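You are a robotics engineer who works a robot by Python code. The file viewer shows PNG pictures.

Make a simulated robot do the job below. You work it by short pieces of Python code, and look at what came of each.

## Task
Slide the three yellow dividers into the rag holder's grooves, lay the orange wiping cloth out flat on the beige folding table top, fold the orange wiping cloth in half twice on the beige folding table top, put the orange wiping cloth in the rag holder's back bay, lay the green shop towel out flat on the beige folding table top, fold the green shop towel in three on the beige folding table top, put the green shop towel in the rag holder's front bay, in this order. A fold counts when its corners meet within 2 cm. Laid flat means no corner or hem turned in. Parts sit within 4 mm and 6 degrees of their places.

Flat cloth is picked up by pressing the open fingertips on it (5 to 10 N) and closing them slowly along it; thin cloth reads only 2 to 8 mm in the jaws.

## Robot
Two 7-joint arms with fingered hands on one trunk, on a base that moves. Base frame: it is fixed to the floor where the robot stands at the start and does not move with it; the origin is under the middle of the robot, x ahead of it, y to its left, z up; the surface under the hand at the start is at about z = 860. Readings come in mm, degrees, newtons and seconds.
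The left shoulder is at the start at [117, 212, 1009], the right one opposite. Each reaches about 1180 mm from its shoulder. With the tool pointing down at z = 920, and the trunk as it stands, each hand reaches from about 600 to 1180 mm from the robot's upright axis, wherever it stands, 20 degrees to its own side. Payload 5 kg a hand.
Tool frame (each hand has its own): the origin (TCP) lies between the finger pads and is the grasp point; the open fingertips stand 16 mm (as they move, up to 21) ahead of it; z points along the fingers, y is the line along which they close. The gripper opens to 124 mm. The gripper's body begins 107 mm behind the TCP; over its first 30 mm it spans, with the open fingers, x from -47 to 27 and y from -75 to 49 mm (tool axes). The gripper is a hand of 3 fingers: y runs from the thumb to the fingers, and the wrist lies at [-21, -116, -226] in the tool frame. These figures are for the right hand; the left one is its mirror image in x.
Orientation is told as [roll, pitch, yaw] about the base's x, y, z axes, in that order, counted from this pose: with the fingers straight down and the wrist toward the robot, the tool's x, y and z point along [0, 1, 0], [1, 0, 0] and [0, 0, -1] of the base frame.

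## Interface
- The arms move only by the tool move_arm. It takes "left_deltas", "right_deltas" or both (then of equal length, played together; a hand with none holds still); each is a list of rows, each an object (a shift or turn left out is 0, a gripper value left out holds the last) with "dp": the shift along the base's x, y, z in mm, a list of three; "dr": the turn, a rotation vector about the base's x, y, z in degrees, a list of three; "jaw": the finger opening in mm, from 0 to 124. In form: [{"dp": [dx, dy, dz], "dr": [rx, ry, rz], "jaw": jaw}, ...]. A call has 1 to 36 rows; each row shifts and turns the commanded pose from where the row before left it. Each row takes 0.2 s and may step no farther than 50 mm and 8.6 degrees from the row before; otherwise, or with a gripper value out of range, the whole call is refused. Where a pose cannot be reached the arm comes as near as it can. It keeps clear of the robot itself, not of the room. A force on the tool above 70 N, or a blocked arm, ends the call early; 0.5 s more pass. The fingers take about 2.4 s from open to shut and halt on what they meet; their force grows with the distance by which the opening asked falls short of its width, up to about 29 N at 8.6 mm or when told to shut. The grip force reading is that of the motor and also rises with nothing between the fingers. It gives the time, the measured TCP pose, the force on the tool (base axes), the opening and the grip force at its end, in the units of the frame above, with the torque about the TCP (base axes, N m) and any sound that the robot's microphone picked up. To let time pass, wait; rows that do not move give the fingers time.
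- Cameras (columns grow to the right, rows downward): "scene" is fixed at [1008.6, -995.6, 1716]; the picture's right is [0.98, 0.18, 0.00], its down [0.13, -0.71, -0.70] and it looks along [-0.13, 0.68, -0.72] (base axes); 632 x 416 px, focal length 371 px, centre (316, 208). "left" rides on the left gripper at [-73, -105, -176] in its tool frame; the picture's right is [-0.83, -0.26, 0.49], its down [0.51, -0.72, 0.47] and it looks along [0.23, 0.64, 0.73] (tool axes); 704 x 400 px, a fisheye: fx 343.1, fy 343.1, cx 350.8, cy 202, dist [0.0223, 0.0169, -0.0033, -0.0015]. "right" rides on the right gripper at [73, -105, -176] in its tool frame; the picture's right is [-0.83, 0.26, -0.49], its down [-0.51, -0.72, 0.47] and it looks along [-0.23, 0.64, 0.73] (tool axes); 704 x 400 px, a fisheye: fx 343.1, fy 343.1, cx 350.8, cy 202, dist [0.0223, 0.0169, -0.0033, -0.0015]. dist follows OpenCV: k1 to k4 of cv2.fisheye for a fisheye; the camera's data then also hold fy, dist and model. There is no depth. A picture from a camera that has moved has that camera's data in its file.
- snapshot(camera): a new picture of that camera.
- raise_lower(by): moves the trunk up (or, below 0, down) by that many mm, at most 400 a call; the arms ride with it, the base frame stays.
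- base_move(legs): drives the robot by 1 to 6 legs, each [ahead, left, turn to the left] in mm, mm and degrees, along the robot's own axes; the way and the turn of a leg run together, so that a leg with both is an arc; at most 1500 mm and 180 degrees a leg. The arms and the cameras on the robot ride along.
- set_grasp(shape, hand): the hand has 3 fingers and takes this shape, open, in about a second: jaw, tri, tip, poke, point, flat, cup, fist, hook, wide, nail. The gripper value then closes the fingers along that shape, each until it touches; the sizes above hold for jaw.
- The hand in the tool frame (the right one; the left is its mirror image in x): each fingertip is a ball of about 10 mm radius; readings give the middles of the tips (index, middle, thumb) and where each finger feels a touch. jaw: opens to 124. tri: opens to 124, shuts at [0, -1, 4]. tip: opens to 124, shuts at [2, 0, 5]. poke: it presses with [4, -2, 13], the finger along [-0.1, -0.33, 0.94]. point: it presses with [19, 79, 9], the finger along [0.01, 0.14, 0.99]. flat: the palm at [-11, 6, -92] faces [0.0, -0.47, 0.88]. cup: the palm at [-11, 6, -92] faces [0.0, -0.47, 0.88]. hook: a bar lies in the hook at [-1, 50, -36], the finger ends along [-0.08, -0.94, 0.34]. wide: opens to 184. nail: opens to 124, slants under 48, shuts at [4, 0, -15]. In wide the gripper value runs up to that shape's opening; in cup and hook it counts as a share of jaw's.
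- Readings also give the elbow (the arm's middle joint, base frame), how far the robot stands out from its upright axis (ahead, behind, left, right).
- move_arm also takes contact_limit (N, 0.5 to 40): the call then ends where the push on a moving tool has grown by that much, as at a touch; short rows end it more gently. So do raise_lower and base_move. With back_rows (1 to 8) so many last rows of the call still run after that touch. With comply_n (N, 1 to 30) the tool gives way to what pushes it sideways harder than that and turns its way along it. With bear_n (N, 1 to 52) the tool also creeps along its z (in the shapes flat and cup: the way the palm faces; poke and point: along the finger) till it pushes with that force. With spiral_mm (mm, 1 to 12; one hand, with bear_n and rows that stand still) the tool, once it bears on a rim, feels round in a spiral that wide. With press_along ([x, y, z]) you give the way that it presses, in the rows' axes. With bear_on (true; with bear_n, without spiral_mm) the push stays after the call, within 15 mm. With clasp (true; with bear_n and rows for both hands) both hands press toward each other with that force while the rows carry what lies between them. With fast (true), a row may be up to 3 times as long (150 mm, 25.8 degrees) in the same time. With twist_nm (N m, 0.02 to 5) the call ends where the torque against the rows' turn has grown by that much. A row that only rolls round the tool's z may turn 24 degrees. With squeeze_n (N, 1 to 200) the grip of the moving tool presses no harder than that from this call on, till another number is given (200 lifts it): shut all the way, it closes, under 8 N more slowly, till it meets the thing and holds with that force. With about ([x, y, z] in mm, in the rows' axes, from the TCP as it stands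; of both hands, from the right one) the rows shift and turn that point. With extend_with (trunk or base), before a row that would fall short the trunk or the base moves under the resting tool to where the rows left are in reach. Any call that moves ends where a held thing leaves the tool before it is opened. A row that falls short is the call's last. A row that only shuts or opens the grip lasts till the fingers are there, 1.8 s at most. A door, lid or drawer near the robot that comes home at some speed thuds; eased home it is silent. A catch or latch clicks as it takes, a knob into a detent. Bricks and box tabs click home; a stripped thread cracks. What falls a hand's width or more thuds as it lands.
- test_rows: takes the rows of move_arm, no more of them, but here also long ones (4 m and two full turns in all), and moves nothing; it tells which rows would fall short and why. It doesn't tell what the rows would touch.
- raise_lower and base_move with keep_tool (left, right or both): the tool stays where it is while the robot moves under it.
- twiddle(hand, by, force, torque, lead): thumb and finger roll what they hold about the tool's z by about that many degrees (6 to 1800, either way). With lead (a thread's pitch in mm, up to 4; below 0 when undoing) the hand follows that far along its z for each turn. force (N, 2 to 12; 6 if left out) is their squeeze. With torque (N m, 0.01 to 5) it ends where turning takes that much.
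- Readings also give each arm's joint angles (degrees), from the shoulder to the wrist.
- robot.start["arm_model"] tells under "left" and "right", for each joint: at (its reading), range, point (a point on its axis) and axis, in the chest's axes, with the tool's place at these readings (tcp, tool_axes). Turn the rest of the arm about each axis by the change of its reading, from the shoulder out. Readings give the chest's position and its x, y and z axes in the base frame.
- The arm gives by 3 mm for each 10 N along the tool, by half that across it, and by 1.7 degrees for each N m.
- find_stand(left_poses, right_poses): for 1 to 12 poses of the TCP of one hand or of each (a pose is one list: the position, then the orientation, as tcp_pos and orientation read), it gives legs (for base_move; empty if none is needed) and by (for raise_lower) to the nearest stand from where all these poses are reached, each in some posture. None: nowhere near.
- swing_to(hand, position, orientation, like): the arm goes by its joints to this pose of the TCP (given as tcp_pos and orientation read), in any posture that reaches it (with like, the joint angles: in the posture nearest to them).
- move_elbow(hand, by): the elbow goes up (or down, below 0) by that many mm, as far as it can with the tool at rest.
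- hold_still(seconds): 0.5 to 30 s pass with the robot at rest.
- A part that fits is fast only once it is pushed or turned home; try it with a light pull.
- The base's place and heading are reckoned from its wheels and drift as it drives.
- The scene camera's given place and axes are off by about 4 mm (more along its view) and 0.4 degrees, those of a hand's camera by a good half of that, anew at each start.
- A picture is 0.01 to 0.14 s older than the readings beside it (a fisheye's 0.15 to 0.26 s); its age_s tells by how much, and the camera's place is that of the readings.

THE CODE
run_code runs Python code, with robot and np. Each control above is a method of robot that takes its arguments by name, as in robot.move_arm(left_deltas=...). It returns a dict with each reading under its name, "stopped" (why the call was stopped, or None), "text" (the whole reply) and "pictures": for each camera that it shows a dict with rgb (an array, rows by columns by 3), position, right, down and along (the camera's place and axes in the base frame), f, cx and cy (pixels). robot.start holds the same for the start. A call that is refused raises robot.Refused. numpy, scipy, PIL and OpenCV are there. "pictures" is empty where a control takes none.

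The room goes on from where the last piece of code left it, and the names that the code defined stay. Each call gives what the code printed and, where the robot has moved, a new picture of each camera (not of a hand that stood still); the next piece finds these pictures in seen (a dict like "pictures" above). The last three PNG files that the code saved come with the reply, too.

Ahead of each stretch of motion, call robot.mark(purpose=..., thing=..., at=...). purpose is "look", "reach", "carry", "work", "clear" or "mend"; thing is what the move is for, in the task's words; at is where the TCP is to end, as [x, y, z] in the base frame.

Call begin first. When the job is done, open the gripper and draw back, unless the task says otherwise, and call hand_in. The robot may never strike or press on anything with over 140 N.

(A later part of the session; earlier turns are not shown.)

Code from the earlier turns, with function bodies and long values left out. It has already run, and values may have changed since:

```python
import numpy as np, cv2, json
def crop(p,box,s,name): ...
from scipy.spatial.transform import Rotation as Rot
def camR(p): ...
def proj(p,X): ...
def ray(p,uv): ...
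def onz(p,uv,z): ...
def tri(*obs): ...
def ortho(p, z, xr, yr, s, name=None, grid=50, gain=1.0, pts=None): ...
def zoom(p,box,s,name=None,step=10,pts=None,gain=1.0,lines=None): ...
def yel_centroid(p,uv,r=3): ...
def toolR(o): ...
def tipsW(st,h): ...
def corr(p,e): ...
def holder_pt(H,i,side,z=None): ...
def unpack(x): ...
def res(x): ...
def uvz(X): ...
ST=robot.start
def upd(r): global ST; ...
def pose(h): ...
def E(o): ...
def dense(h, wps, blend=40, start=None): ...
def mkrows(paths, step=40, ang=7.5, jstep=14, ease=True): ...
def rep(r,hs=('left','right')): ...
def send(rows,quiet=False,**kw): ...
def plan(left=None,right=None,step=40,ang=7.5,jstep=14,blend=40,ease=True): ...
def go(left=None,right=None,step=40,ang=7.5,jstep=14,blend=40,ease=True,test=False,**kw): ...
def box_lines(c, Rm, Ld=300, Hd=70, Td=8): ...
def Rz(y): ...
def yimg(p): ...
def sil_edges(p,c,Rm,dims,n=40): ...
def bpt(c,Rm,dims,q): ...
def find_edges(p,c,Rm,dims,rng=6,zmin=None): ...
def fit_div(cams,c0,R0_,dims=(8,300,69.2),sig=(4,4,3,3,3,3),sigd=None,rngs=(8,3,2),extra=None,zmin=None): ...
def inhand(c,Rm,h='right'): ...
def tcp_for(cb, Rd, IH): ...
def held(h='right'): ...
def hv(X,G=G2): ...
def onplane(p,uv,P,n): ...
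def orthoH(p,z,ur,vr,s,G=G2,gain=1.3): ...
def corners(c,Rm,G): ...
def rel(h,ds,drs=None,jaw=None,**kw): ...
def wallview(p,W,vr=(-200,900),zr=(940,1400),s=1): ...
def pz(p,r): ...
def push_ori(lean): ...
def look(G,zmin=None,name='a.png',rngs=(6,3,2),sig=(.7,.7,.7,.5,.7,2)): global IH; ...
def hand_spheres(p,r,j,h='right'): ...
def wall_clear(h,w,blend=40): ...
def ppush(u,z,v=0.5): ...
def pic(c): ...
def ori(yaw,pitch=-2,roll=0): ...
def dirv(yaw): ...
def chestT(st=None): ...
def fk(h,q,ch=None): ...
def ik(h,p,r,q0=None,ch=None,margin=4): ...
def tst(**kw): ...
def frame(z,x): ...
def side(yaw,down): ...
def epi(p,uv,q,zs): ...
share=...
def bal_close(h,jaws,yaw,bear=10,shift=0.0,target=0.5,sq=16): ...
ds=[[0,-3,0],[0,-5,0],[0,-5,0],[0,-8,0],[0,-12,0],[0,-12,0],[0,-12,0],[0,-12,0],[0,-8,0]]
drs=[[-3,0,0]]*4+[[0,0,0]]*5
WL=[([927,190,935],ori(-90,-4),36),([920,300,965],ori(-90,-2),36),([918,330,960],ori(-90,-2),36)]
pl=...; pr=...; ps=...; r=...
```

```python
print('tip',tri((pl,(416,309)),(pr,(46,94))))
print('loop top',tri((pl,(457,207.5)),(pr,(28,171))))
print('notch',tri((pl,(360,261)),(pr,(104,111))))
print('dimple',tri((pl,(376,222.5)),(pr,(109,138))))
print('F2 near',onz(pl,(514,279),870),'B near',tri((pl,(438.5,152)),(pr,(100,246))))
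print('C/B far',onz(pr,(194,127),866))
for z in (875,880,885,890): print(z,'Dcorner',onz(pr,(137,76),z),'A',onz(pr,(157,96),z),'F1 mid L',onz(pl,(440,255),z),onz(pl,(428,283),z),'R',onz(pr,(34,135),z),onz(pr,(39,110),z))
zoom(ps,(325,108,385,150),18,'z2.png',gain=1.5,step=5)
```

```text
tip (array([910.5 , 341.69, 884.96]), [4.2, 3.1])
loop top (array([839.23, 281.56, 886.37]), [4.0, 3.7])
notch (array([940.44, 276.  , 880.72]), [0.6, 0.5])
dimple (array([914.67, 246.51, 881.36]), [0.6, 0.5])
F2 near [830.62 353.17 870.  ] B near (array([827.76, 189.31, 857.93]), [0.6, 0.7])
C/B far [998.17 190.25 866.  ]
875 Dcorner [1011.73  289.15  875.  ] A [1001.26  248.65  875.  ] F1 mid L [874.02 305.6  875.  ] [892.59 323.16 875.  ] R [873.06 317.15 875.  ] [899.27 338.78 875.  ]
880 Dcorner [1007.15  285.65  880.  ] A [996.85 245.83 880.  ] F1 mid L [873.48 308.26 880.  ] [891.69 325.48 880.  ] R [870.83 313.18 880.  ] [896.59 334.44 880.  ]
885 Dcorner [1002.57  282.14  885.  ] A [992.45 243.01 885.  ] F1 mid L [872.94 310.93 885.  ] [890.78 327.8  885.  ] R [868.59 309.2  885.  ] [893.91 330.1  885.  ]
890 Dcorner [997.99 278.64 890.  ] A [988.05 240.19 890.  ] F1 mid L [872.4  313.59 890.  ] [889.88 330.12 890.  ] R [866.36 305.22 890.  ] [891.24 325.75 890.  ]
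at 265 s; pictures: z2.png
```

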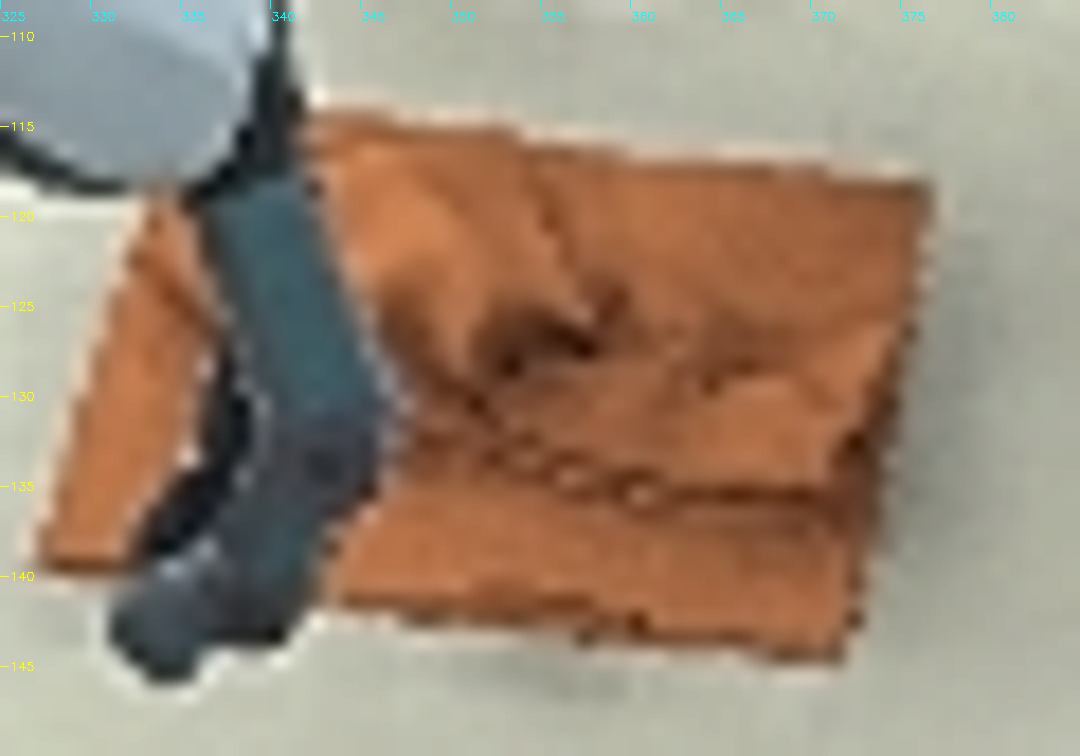

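```python
WL=[([907,333,915],ori(-112,4),28),([906,333,892],ori(-115,4),28)]
W2=WL+[([880,280,930],ori(-115,4),None),([840,215,890],ori(-115,4),None)]
r=tst(left=W2,step=20,blend=10)
if 'every row' in r['text']:
    robot.mark(purpose='mend',thing='orange wiping cloth',at=[906,333,892])
    r=go(left=WL,step=20,blend=10)
    print(tipsW(ST,'left'))
    ps=pic('scene'); pr=pic('right'); pl=pic('left')
    zoom(pl,(280,160,520,380),4.5,'z2.png',gain=1.8,step=20)
    zoom(pr,(0,50,220,260),5,'z.png',gain=1.7,step=20)
```

```text
14 rows: every row is in reach
left [908.5, 331.1, 893.0] [-0.2, 4.2, -115.1] F [0.1, 0.4, 0.0] T [0.03, 0.02, 0.02] w 25.6 g 0.0
  | left joints allow a turn about the tool's z of: [30.0, -260.0]
[[892.04 314.62 886.81]
 [911.67 303.72 886.01]
 [919.64 353.72 891.04]]
at 267 s; pictures: scene, left, z2.png, z.png
```

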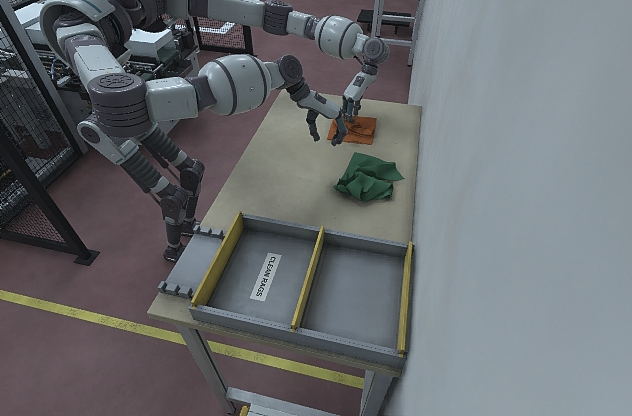

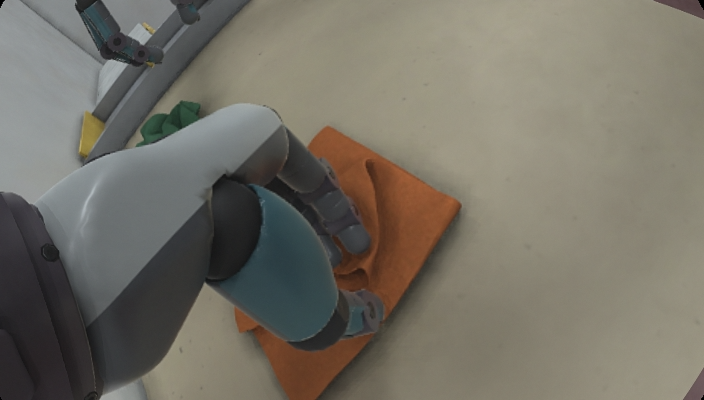

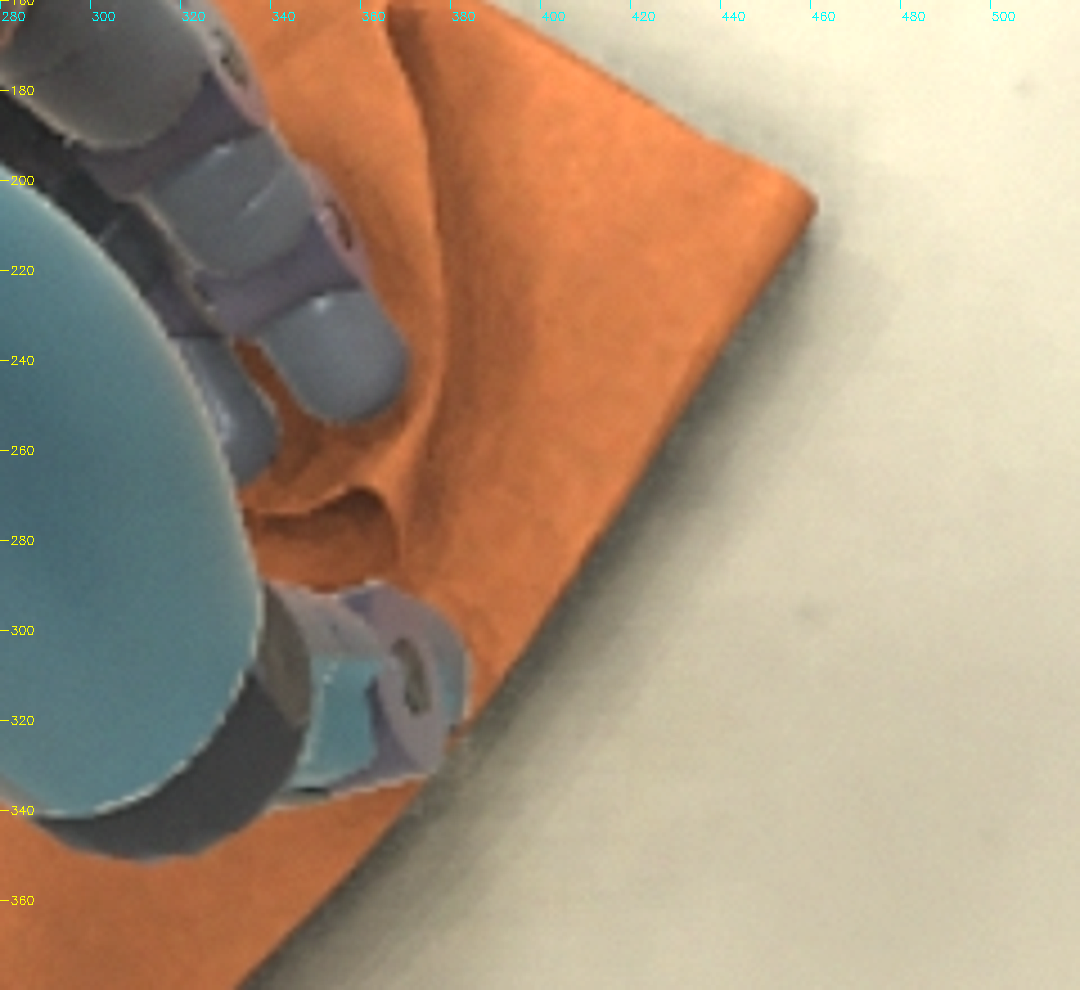

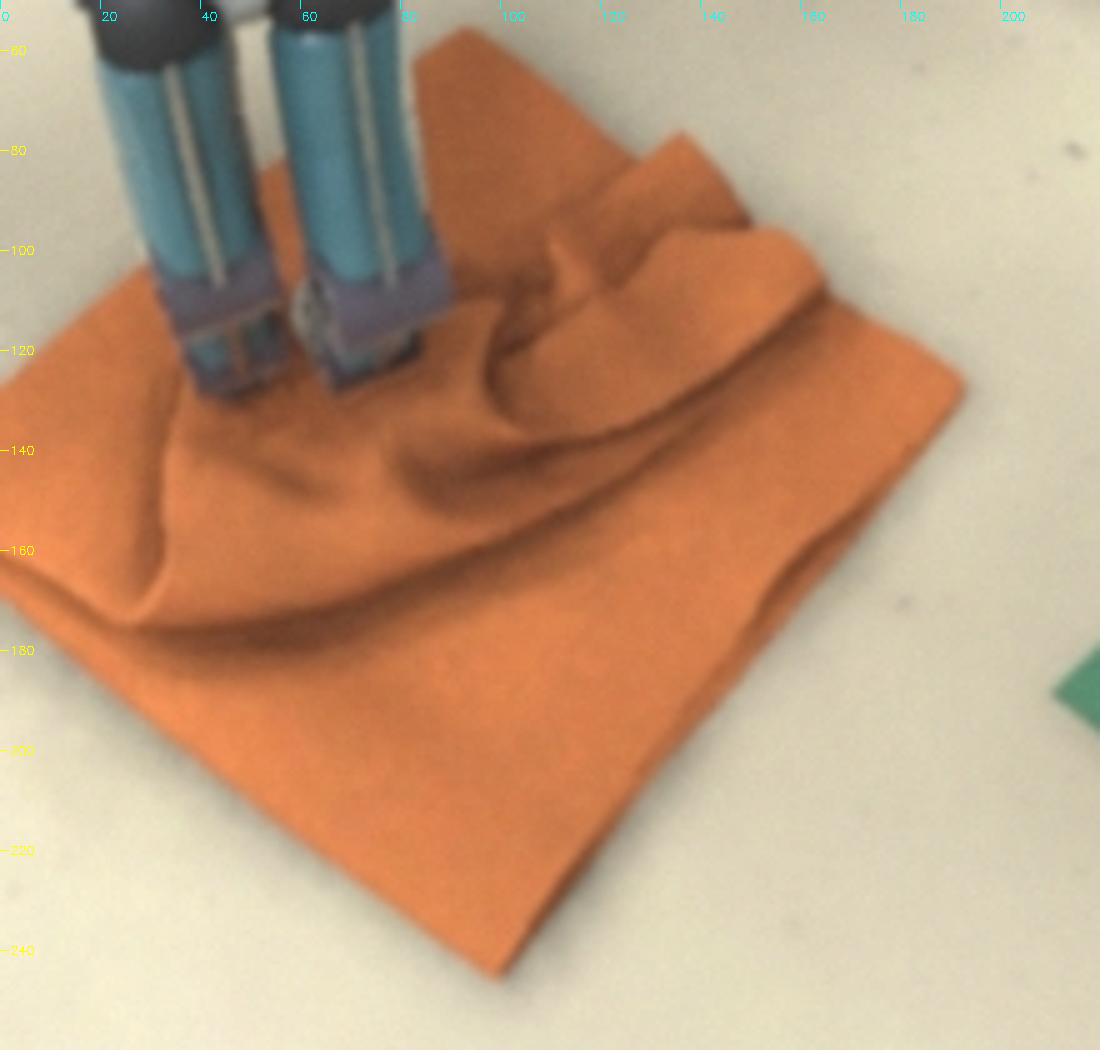

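```python
a=np.array([np.cos(np.radians(-115)),np.sin(np.radians(-115)),0])
r=rel('left',[[0,0,-2]]+[(1.8*a).tolist()]*5+[[0,0,0]]*2,jaw=[26,21,16,11,6,0,0,0],squeeze_n=14)
print(tipsW(ST,'left'))
ps=pic('scene'); pr=pic('right'); pl=pic('left')
zoom(pl,(280,160,520,380),4.5,'z2.png',gain=1.8,step=20)
zoom(pr,(0,50,220,260),5,'z.png',gain=1.7,step=20)
```

```text
left [904.0, 323.4, 889.3] [-0.2, 4.2, -115.1] F [0.3, 0.1, 0.4] T [0.0, 0.01, -0.03] w 0.0 g 0.1
  | left joints allow a turn about the tool's z of: [40.0, -260.0]
[[894.93 322.47 883.57]
 [915.2  312.92 884.19]
 [909.23 334.36 886.38]]
at 269 s; pictures: scene, left, z2.png, z.png
```

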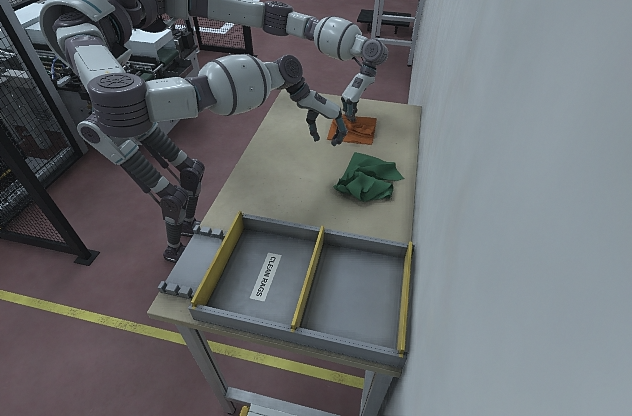

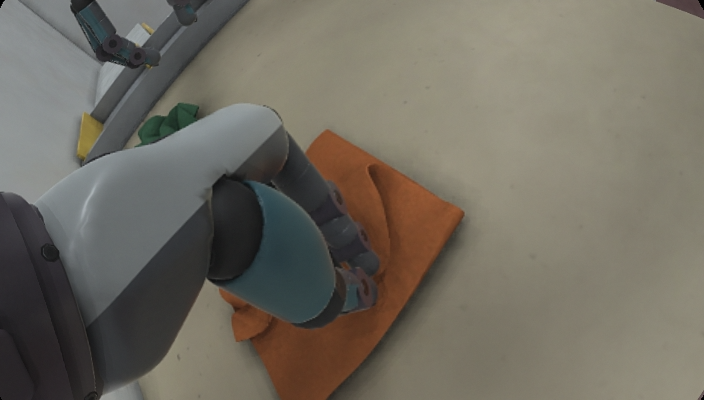

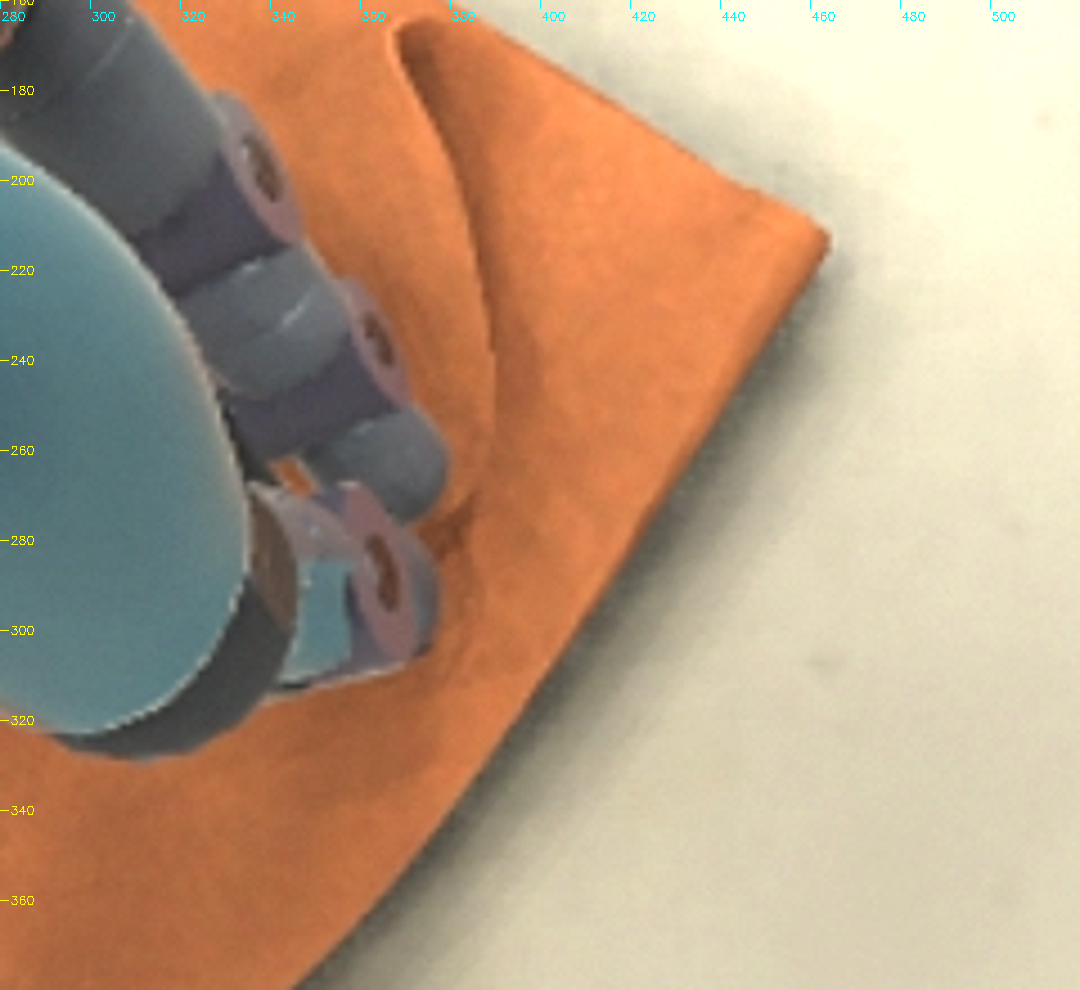

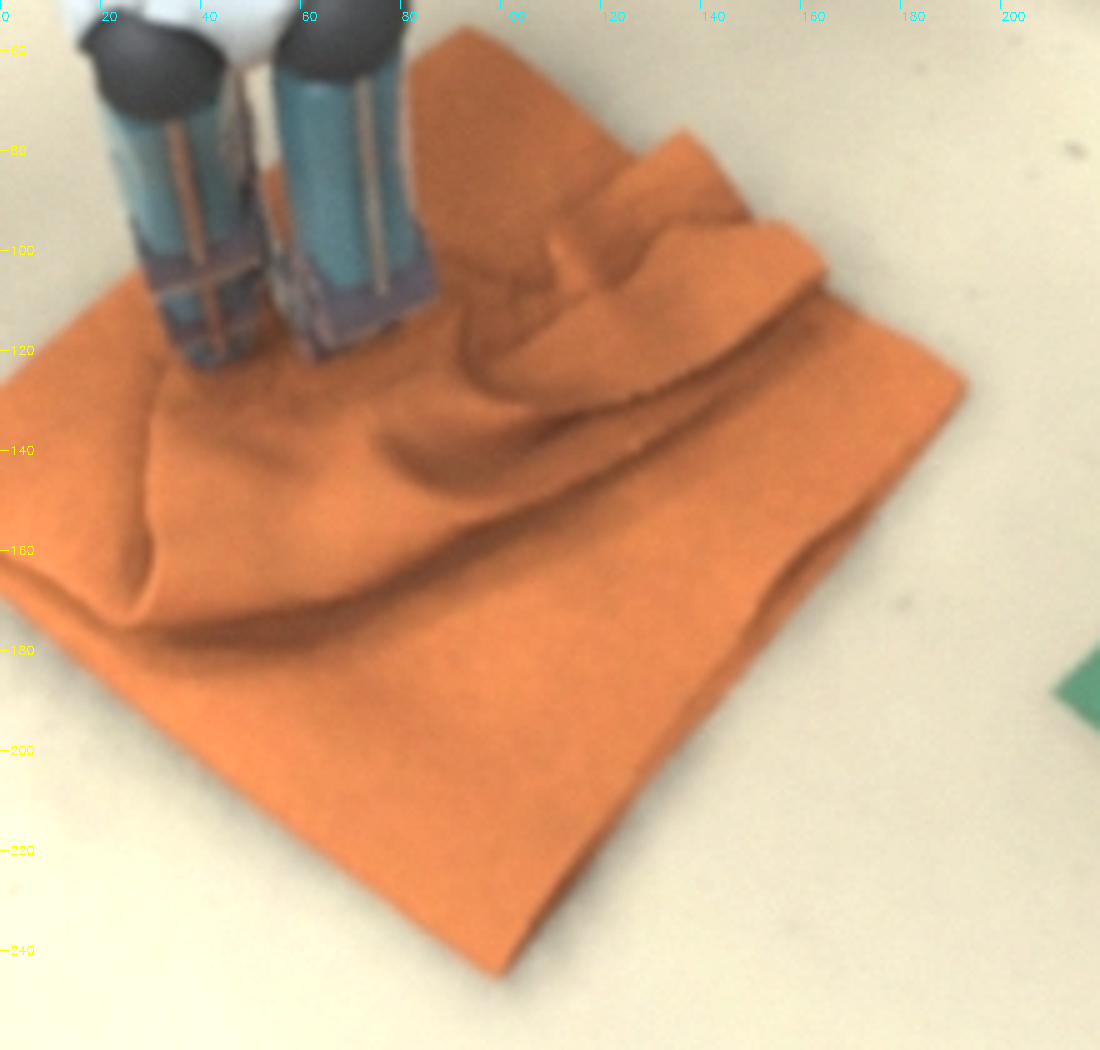

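```python
u=np.array([-0.49,-0.87,0])
robot.mark(purpose='work',thing='orange wiping cloth',at=[870,262,888])
r=rel('left',[(3*u+[0,0,-1]).tolist(),(7*u).tolist()]+[(10*u).tolist()]*5+[(7*u).tolist(),(3*u).tolist()])
print(tipsW(ST,'left'))
ps=pic('scene'); pr=pic('right'); pl=pic('left')
zoom(pl,(200,130,520,400),3.5,'z2.png',gain=1.8,step=20)
zoom(pr,(0,50,220,260),5,'z.png',gain=1.7,step=20)
```

```text
left [869.6, 264.2, 886.6] [-0.2, 4.3, -115.1] F [-0.3, 1.2, 0.6] T [-0.01, -0.02, -0.03] w 0.0 g 14.0
  | left joints allow a turn about the tool's z of: [90.0, -240.0]
[[861.55 265.69 880.66]
 [883.76 257.21 882.91]
 [872.72 269.24 883.03]]
at 272 s; pictures: scene, left, z2.png, z.png
```

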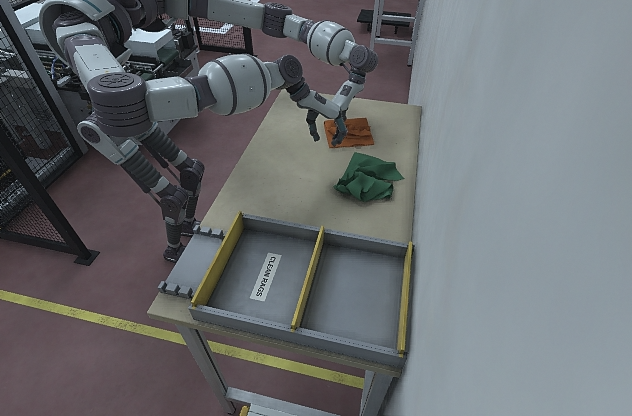

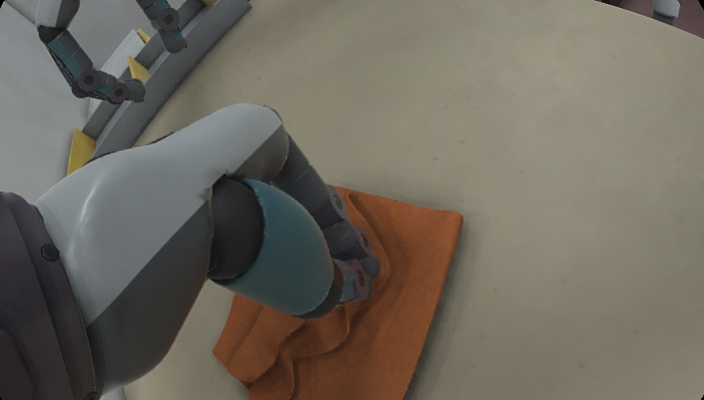

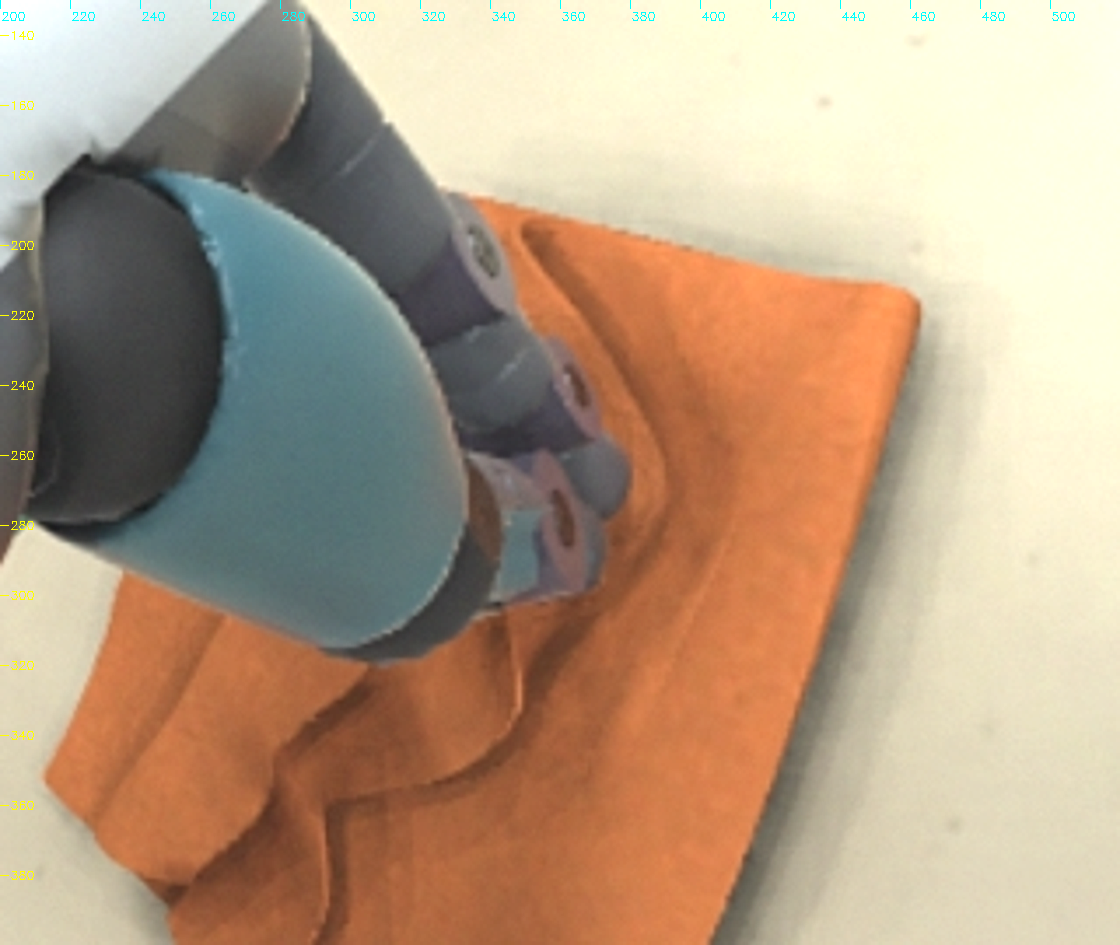

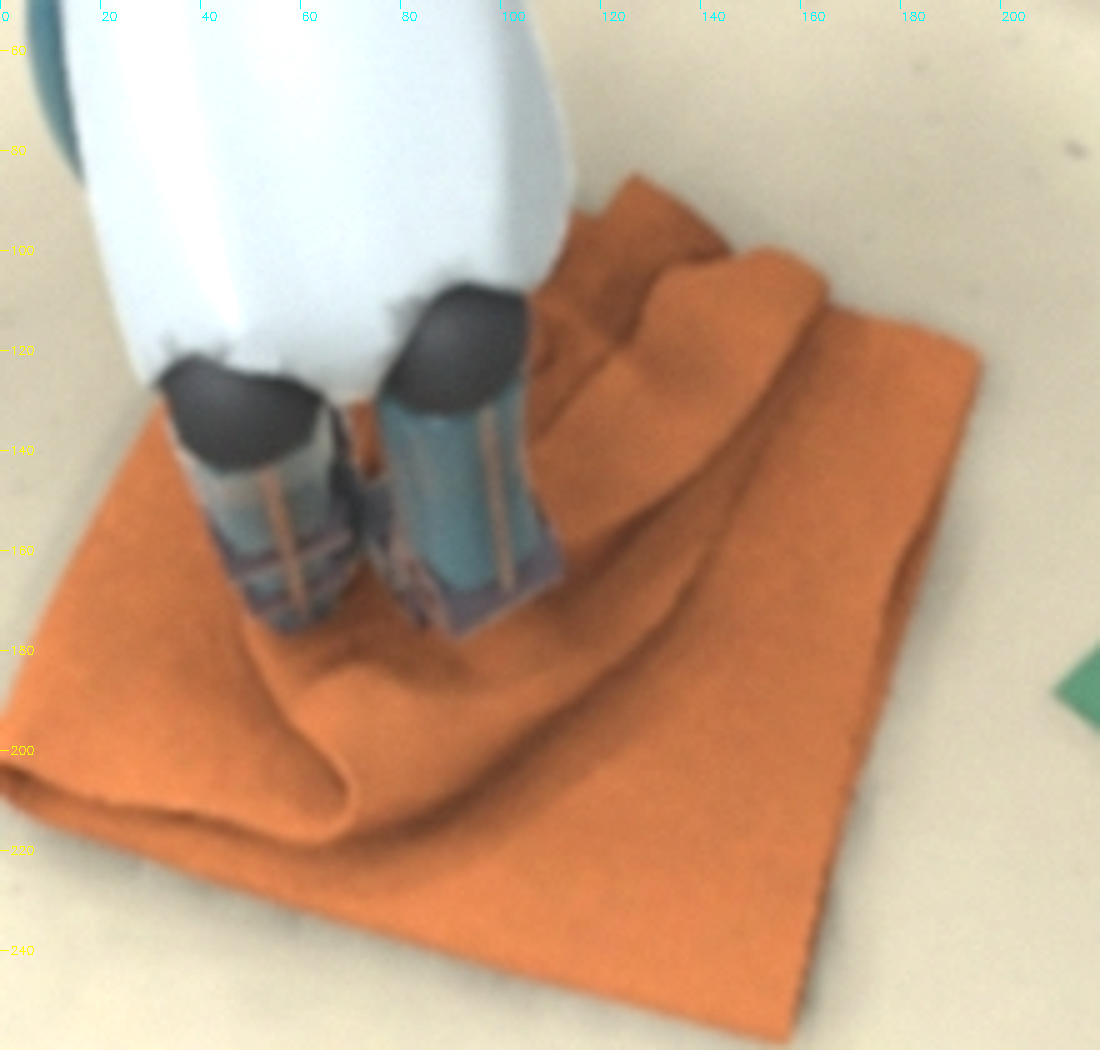

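```python
ortho(pl,875,(760,1040),(130,400),3.4,'o.png',gain=1.6,grid=20,pts=tipsW(ST,'left'))
ortho(pr,872,(760,1040),(130,400),3.4,'o2.png',gain=1.6,grid=20,pts=tipsW(ST,'left'))
print('F2 near',onz(pl,(462,214),872),'near right',onz(pr,(157.5,258),862),'far right',onz(pr,(196,121),866),onz(pl,(212.5,352),868))
print('loop',tri((pl,(349,196)),(pr,(70,208))))
```

```text
F2 near [798.2  290.58 872.  ] near right [845.94 136.96 862.  ] far right [1007.46  193.66  866.  ] [1007.26  198.13  868.  ]
loop (array([832.04, 222.99, 886.75]), [0.6, 0.5])
at 272 s; pictures: o.png, o2.png
```

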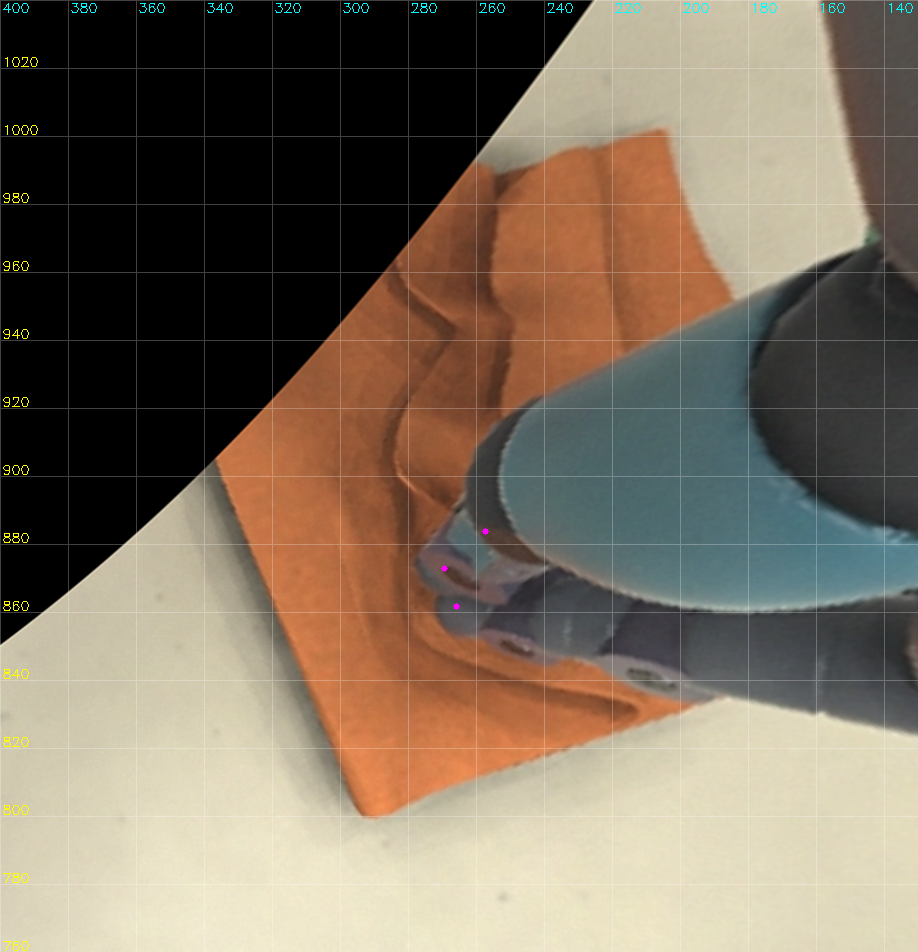

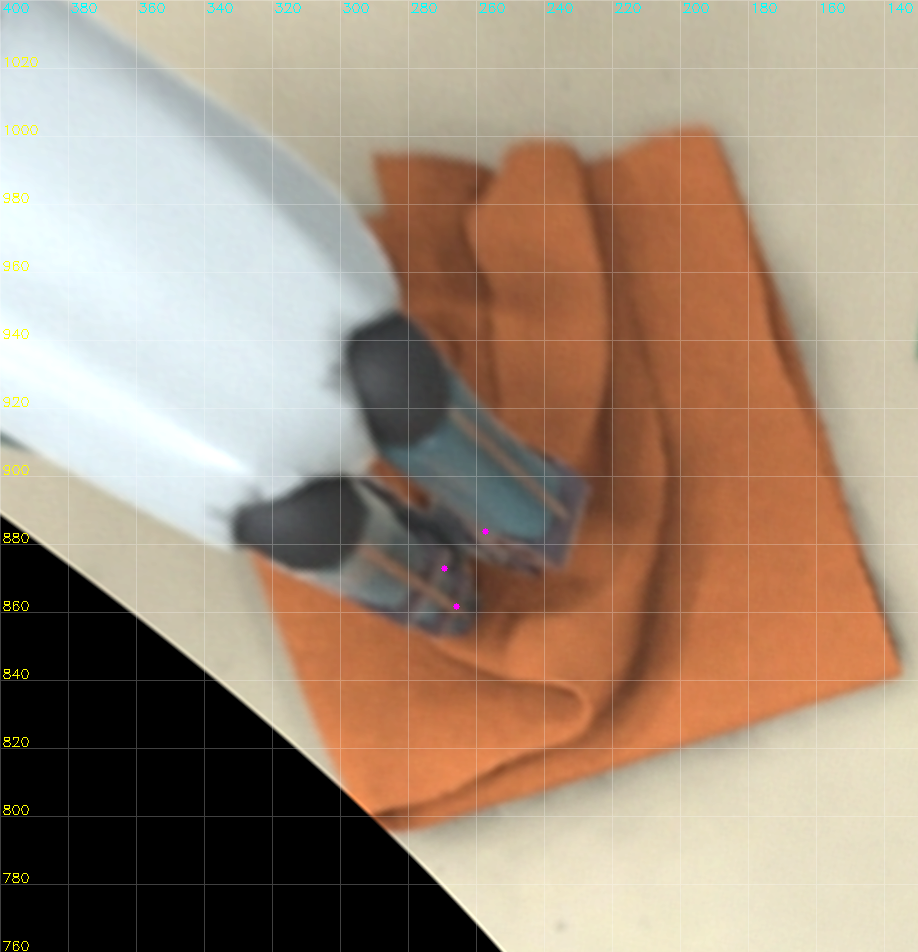

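```python
WL=[([872,276,888.5],ori(-107,8),16),([874.2,284.7,888.5],ori(-103,5),26),([874.2,284.7,884.5],ori(-103,-6),26)]
robot.mark(purpose='work',thing='orange wiping cloth',at=[874,285,884])
r=go(left=WL,step=6,ang=3,jstep=6,blend=2)
r=rel('left',[[0,0,0]]*2,quiet=True); print(tipsW(ST,'left'),r['left_mean force'],r['left_ft_torque'],r['left_width'])
ps=pic('scene'); pr=pic('right'); pl=pic('left')
zoom(pl,(200,130,520,400),3.5,'z2.png',gain=1.8,step=20)
ortho(pr,872,(760,1040),(130,400),3.4,'o2.png',gain=1.6,grid=20,pts=tipsW(ST,'left'))
```

```text
left [874.4, 284.1, 884.7] [0.2, -6.2, -103.2] F [-0.3, -0.2, 0.0] T [-0.03, -0.02, 0.02] w 24.8 g 0.1
  | left joints allow a turn about the tool's z of: [90.0, -240.0]
[[860.03 262.55 881.94]
 [884.   258.79 881.53]
 [879.29 306.5  878.15]] [0.33, -0.11, -0.53] [0.01, 0.01, -0.01] 24.8
at 274 s; pictures: scene, left, z2.png, o2.png
```

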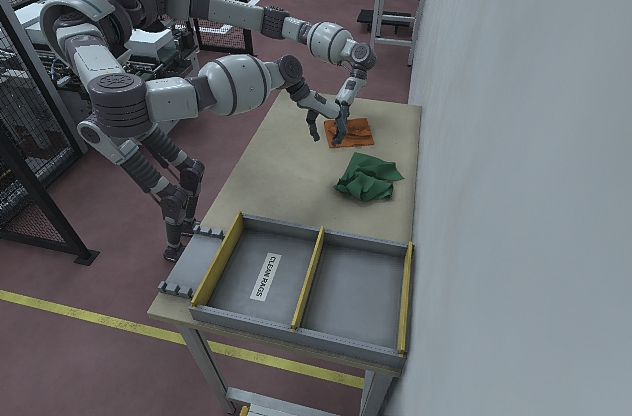

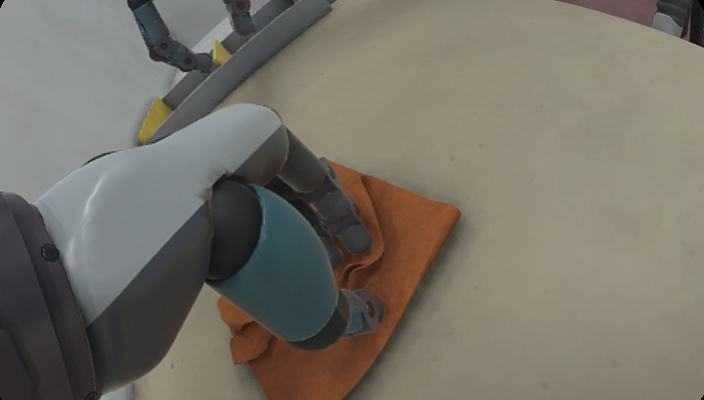

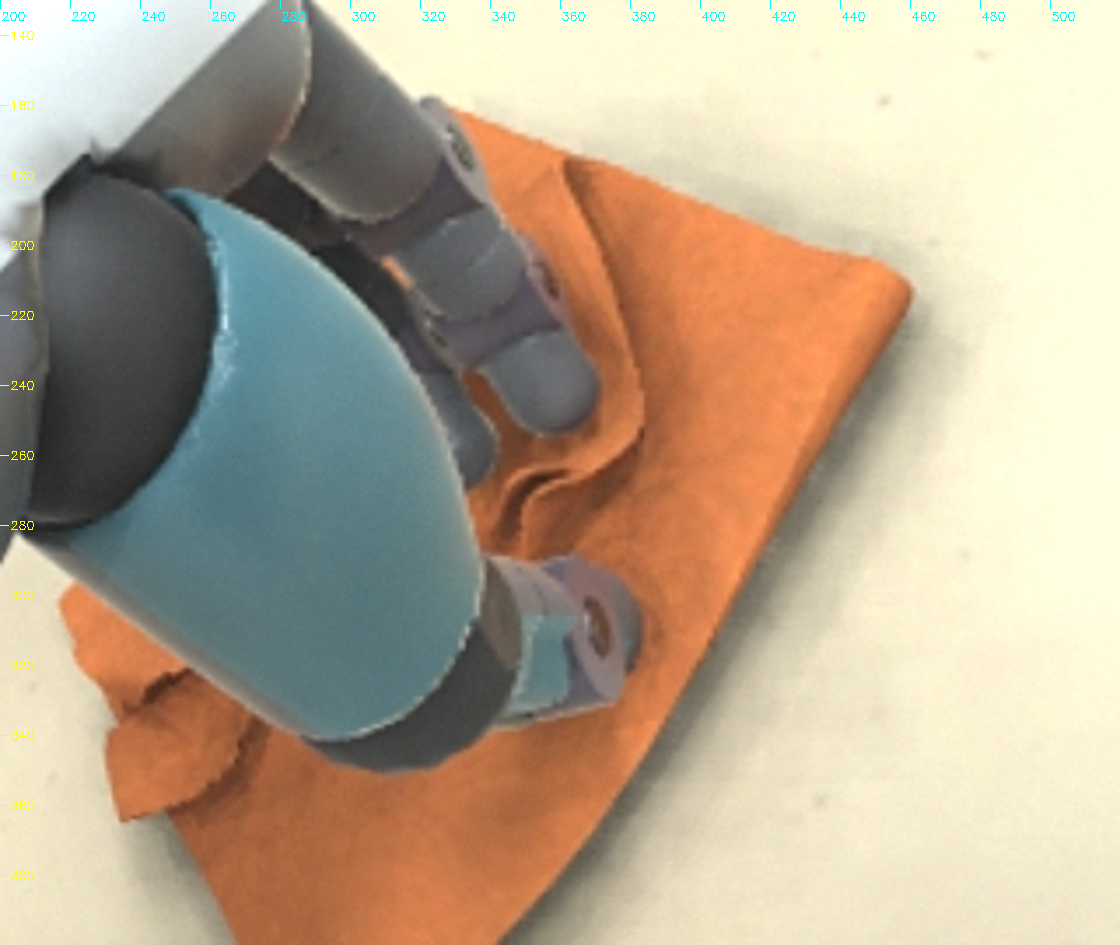

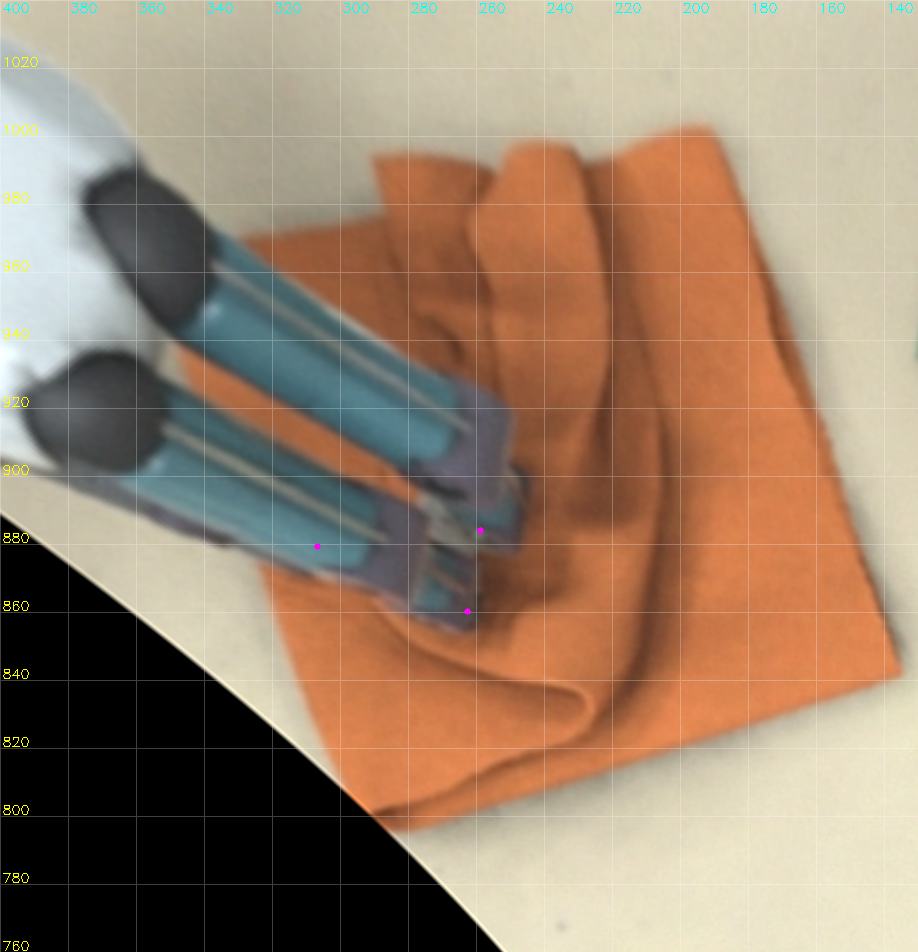

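```python
def spread(h,j0,j1,yaw,dz,step=5,**kw):
    n=Rot.from_euler('z',yaw,degrees=True).apply([0,1,0]); a=Rot.from_euler('z',yaw,degrees=True).apply([1,0,0])
    k=max(2,int(round(abs(j1-j0)/step))); js=np.linspace(j0,j1,k+1); ps_=np.degrees(np.arcsin(-dz/(js+20)))
    ds=[(a*(js[i+1]-js[i])/2).tolist() for i in range(k)]+[[0,0,0]]
    drs=[(n*(ps_[i+1]-ps_[i])).tolist() for i in range(k)]+[[0,0,0]]
    return rel(h,ds,drs=drs,jaw=list(js[1:])+[js[-1]],**kw)
r=rel('left',[[0,0,-1],[0,0,-1],[0,0,0],[0,0,0]],bear_n=3,quiet=True); print(tipsW(ST,'left'),share(r))
r=spread('left',26,76,-103,4.8,bear_n=3)
print(tipsW(ST,'left'),share(r))
ps=pic('scene'); pr=pic('right'); pl=pic('left')
zoom(pl,(200,130,520,400),3.5,'z2.png',gain=1.8,step=20)
ortho(pr,872,(760,1040),(110,400),3.4,'o2.png',gain=1.6,grid=20,pts=tipsW(ST,'left'))
```

```text
[[859.33 263.25 877.44]
 [883.3  259.49 877.03]
 [878.56 307.1  873.66]] (np.float64(-1.0514609327313311), np.float64(46.302649745506926), np.float64(1.49))
left [867.0, 260.0, 881.2] [0.2, -3.1, -103.2] F [-0.1, -0.4, 2.1] T [0.11, -0.04, 0.01] w 78.6 g 5.0
  | left joints allow a turn about the tool's z of: [100.0, -230.0]
[[847.58 215.65 878.54]
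 [872.28 210.62 879.39]
 [878.9  311.12 875.85]] (np.float64(-0.0554700348808103), np.float64(99.80421882545437), np.float64(2.1))
at 279 s; pictures: scene, left, z2.png, o2.png
```

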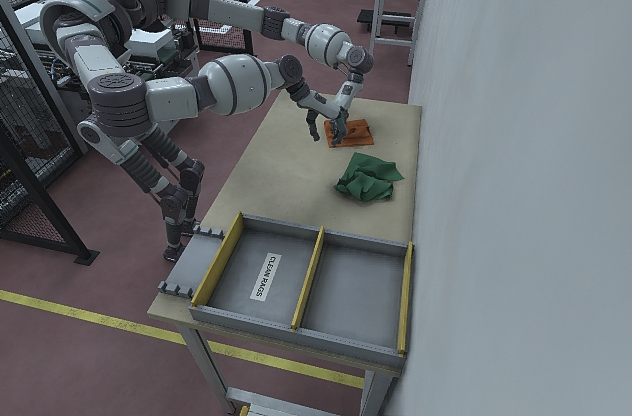

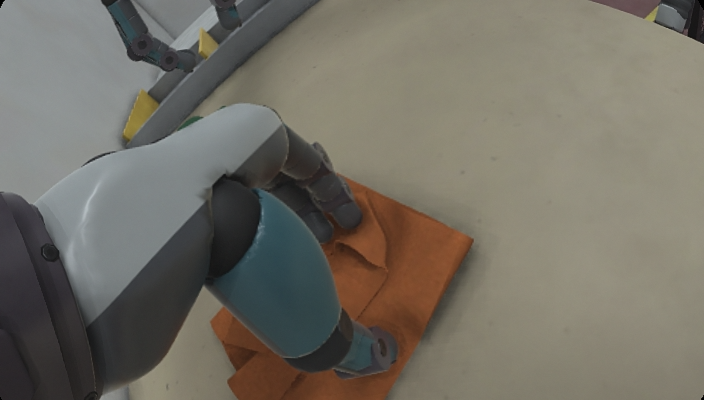

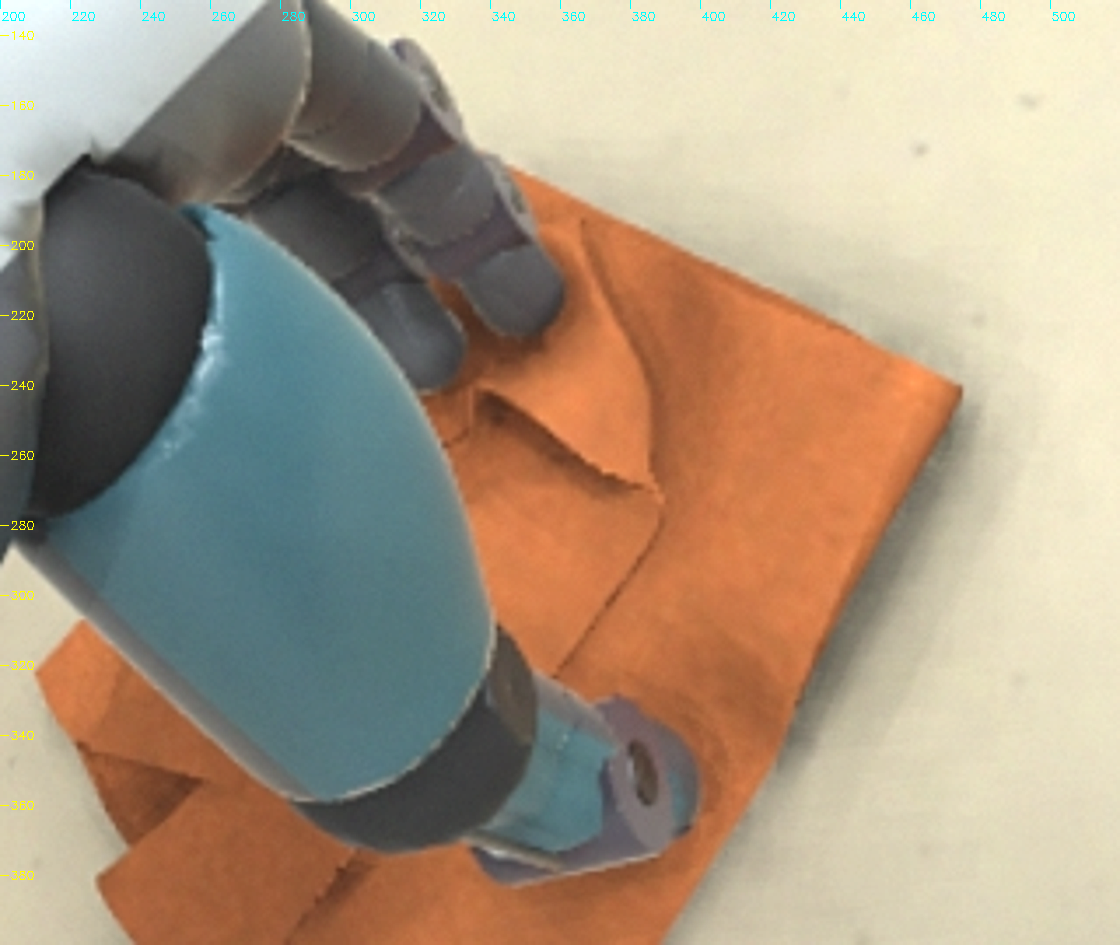

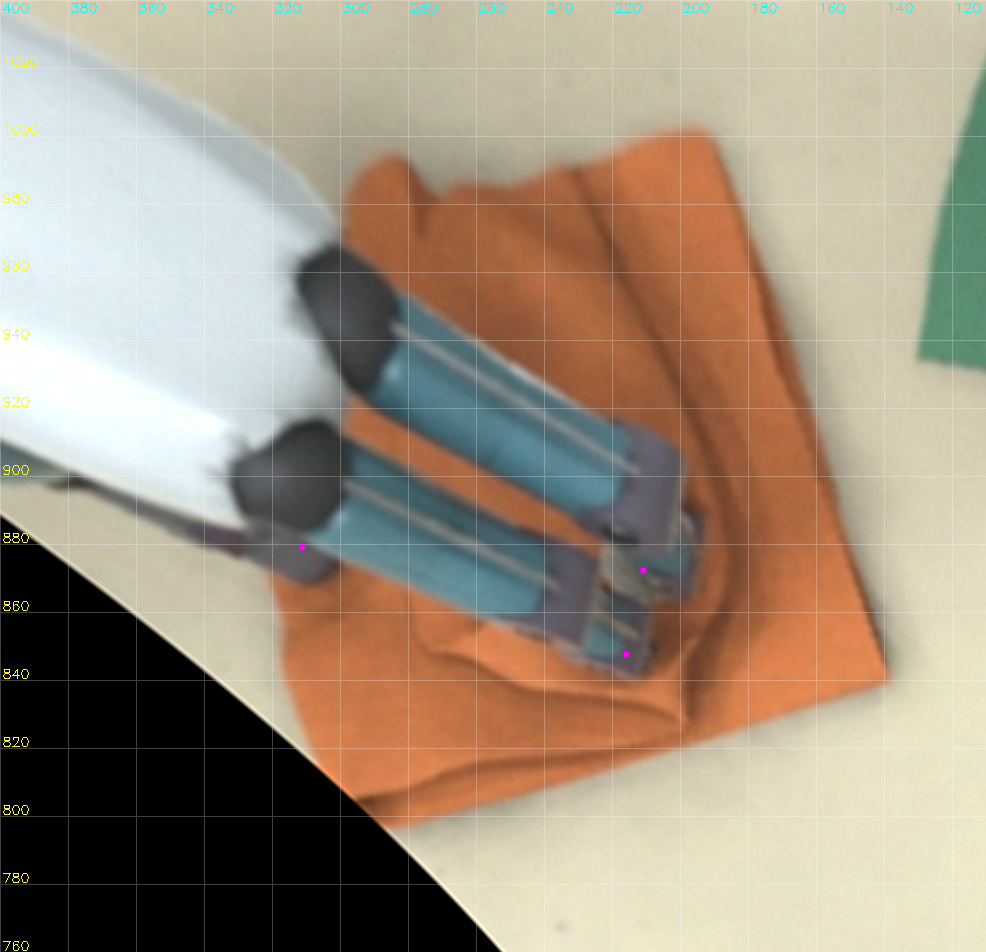

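```python
zoom(pr,(0,50,240,280),4.6,'z.png',gain=1.7,step=20)
zoom(ps,(320,108,385,155),16,'z2.png',gain=1.5,step=5)
ortho(pl,875,(760,1040),(110,400),3.4,'o.png',gain=1.6,grid=20,pts=tipsW(ST,'left'))
```

```text
at 279 s; pictures: z.png, z2.png, o.png
```

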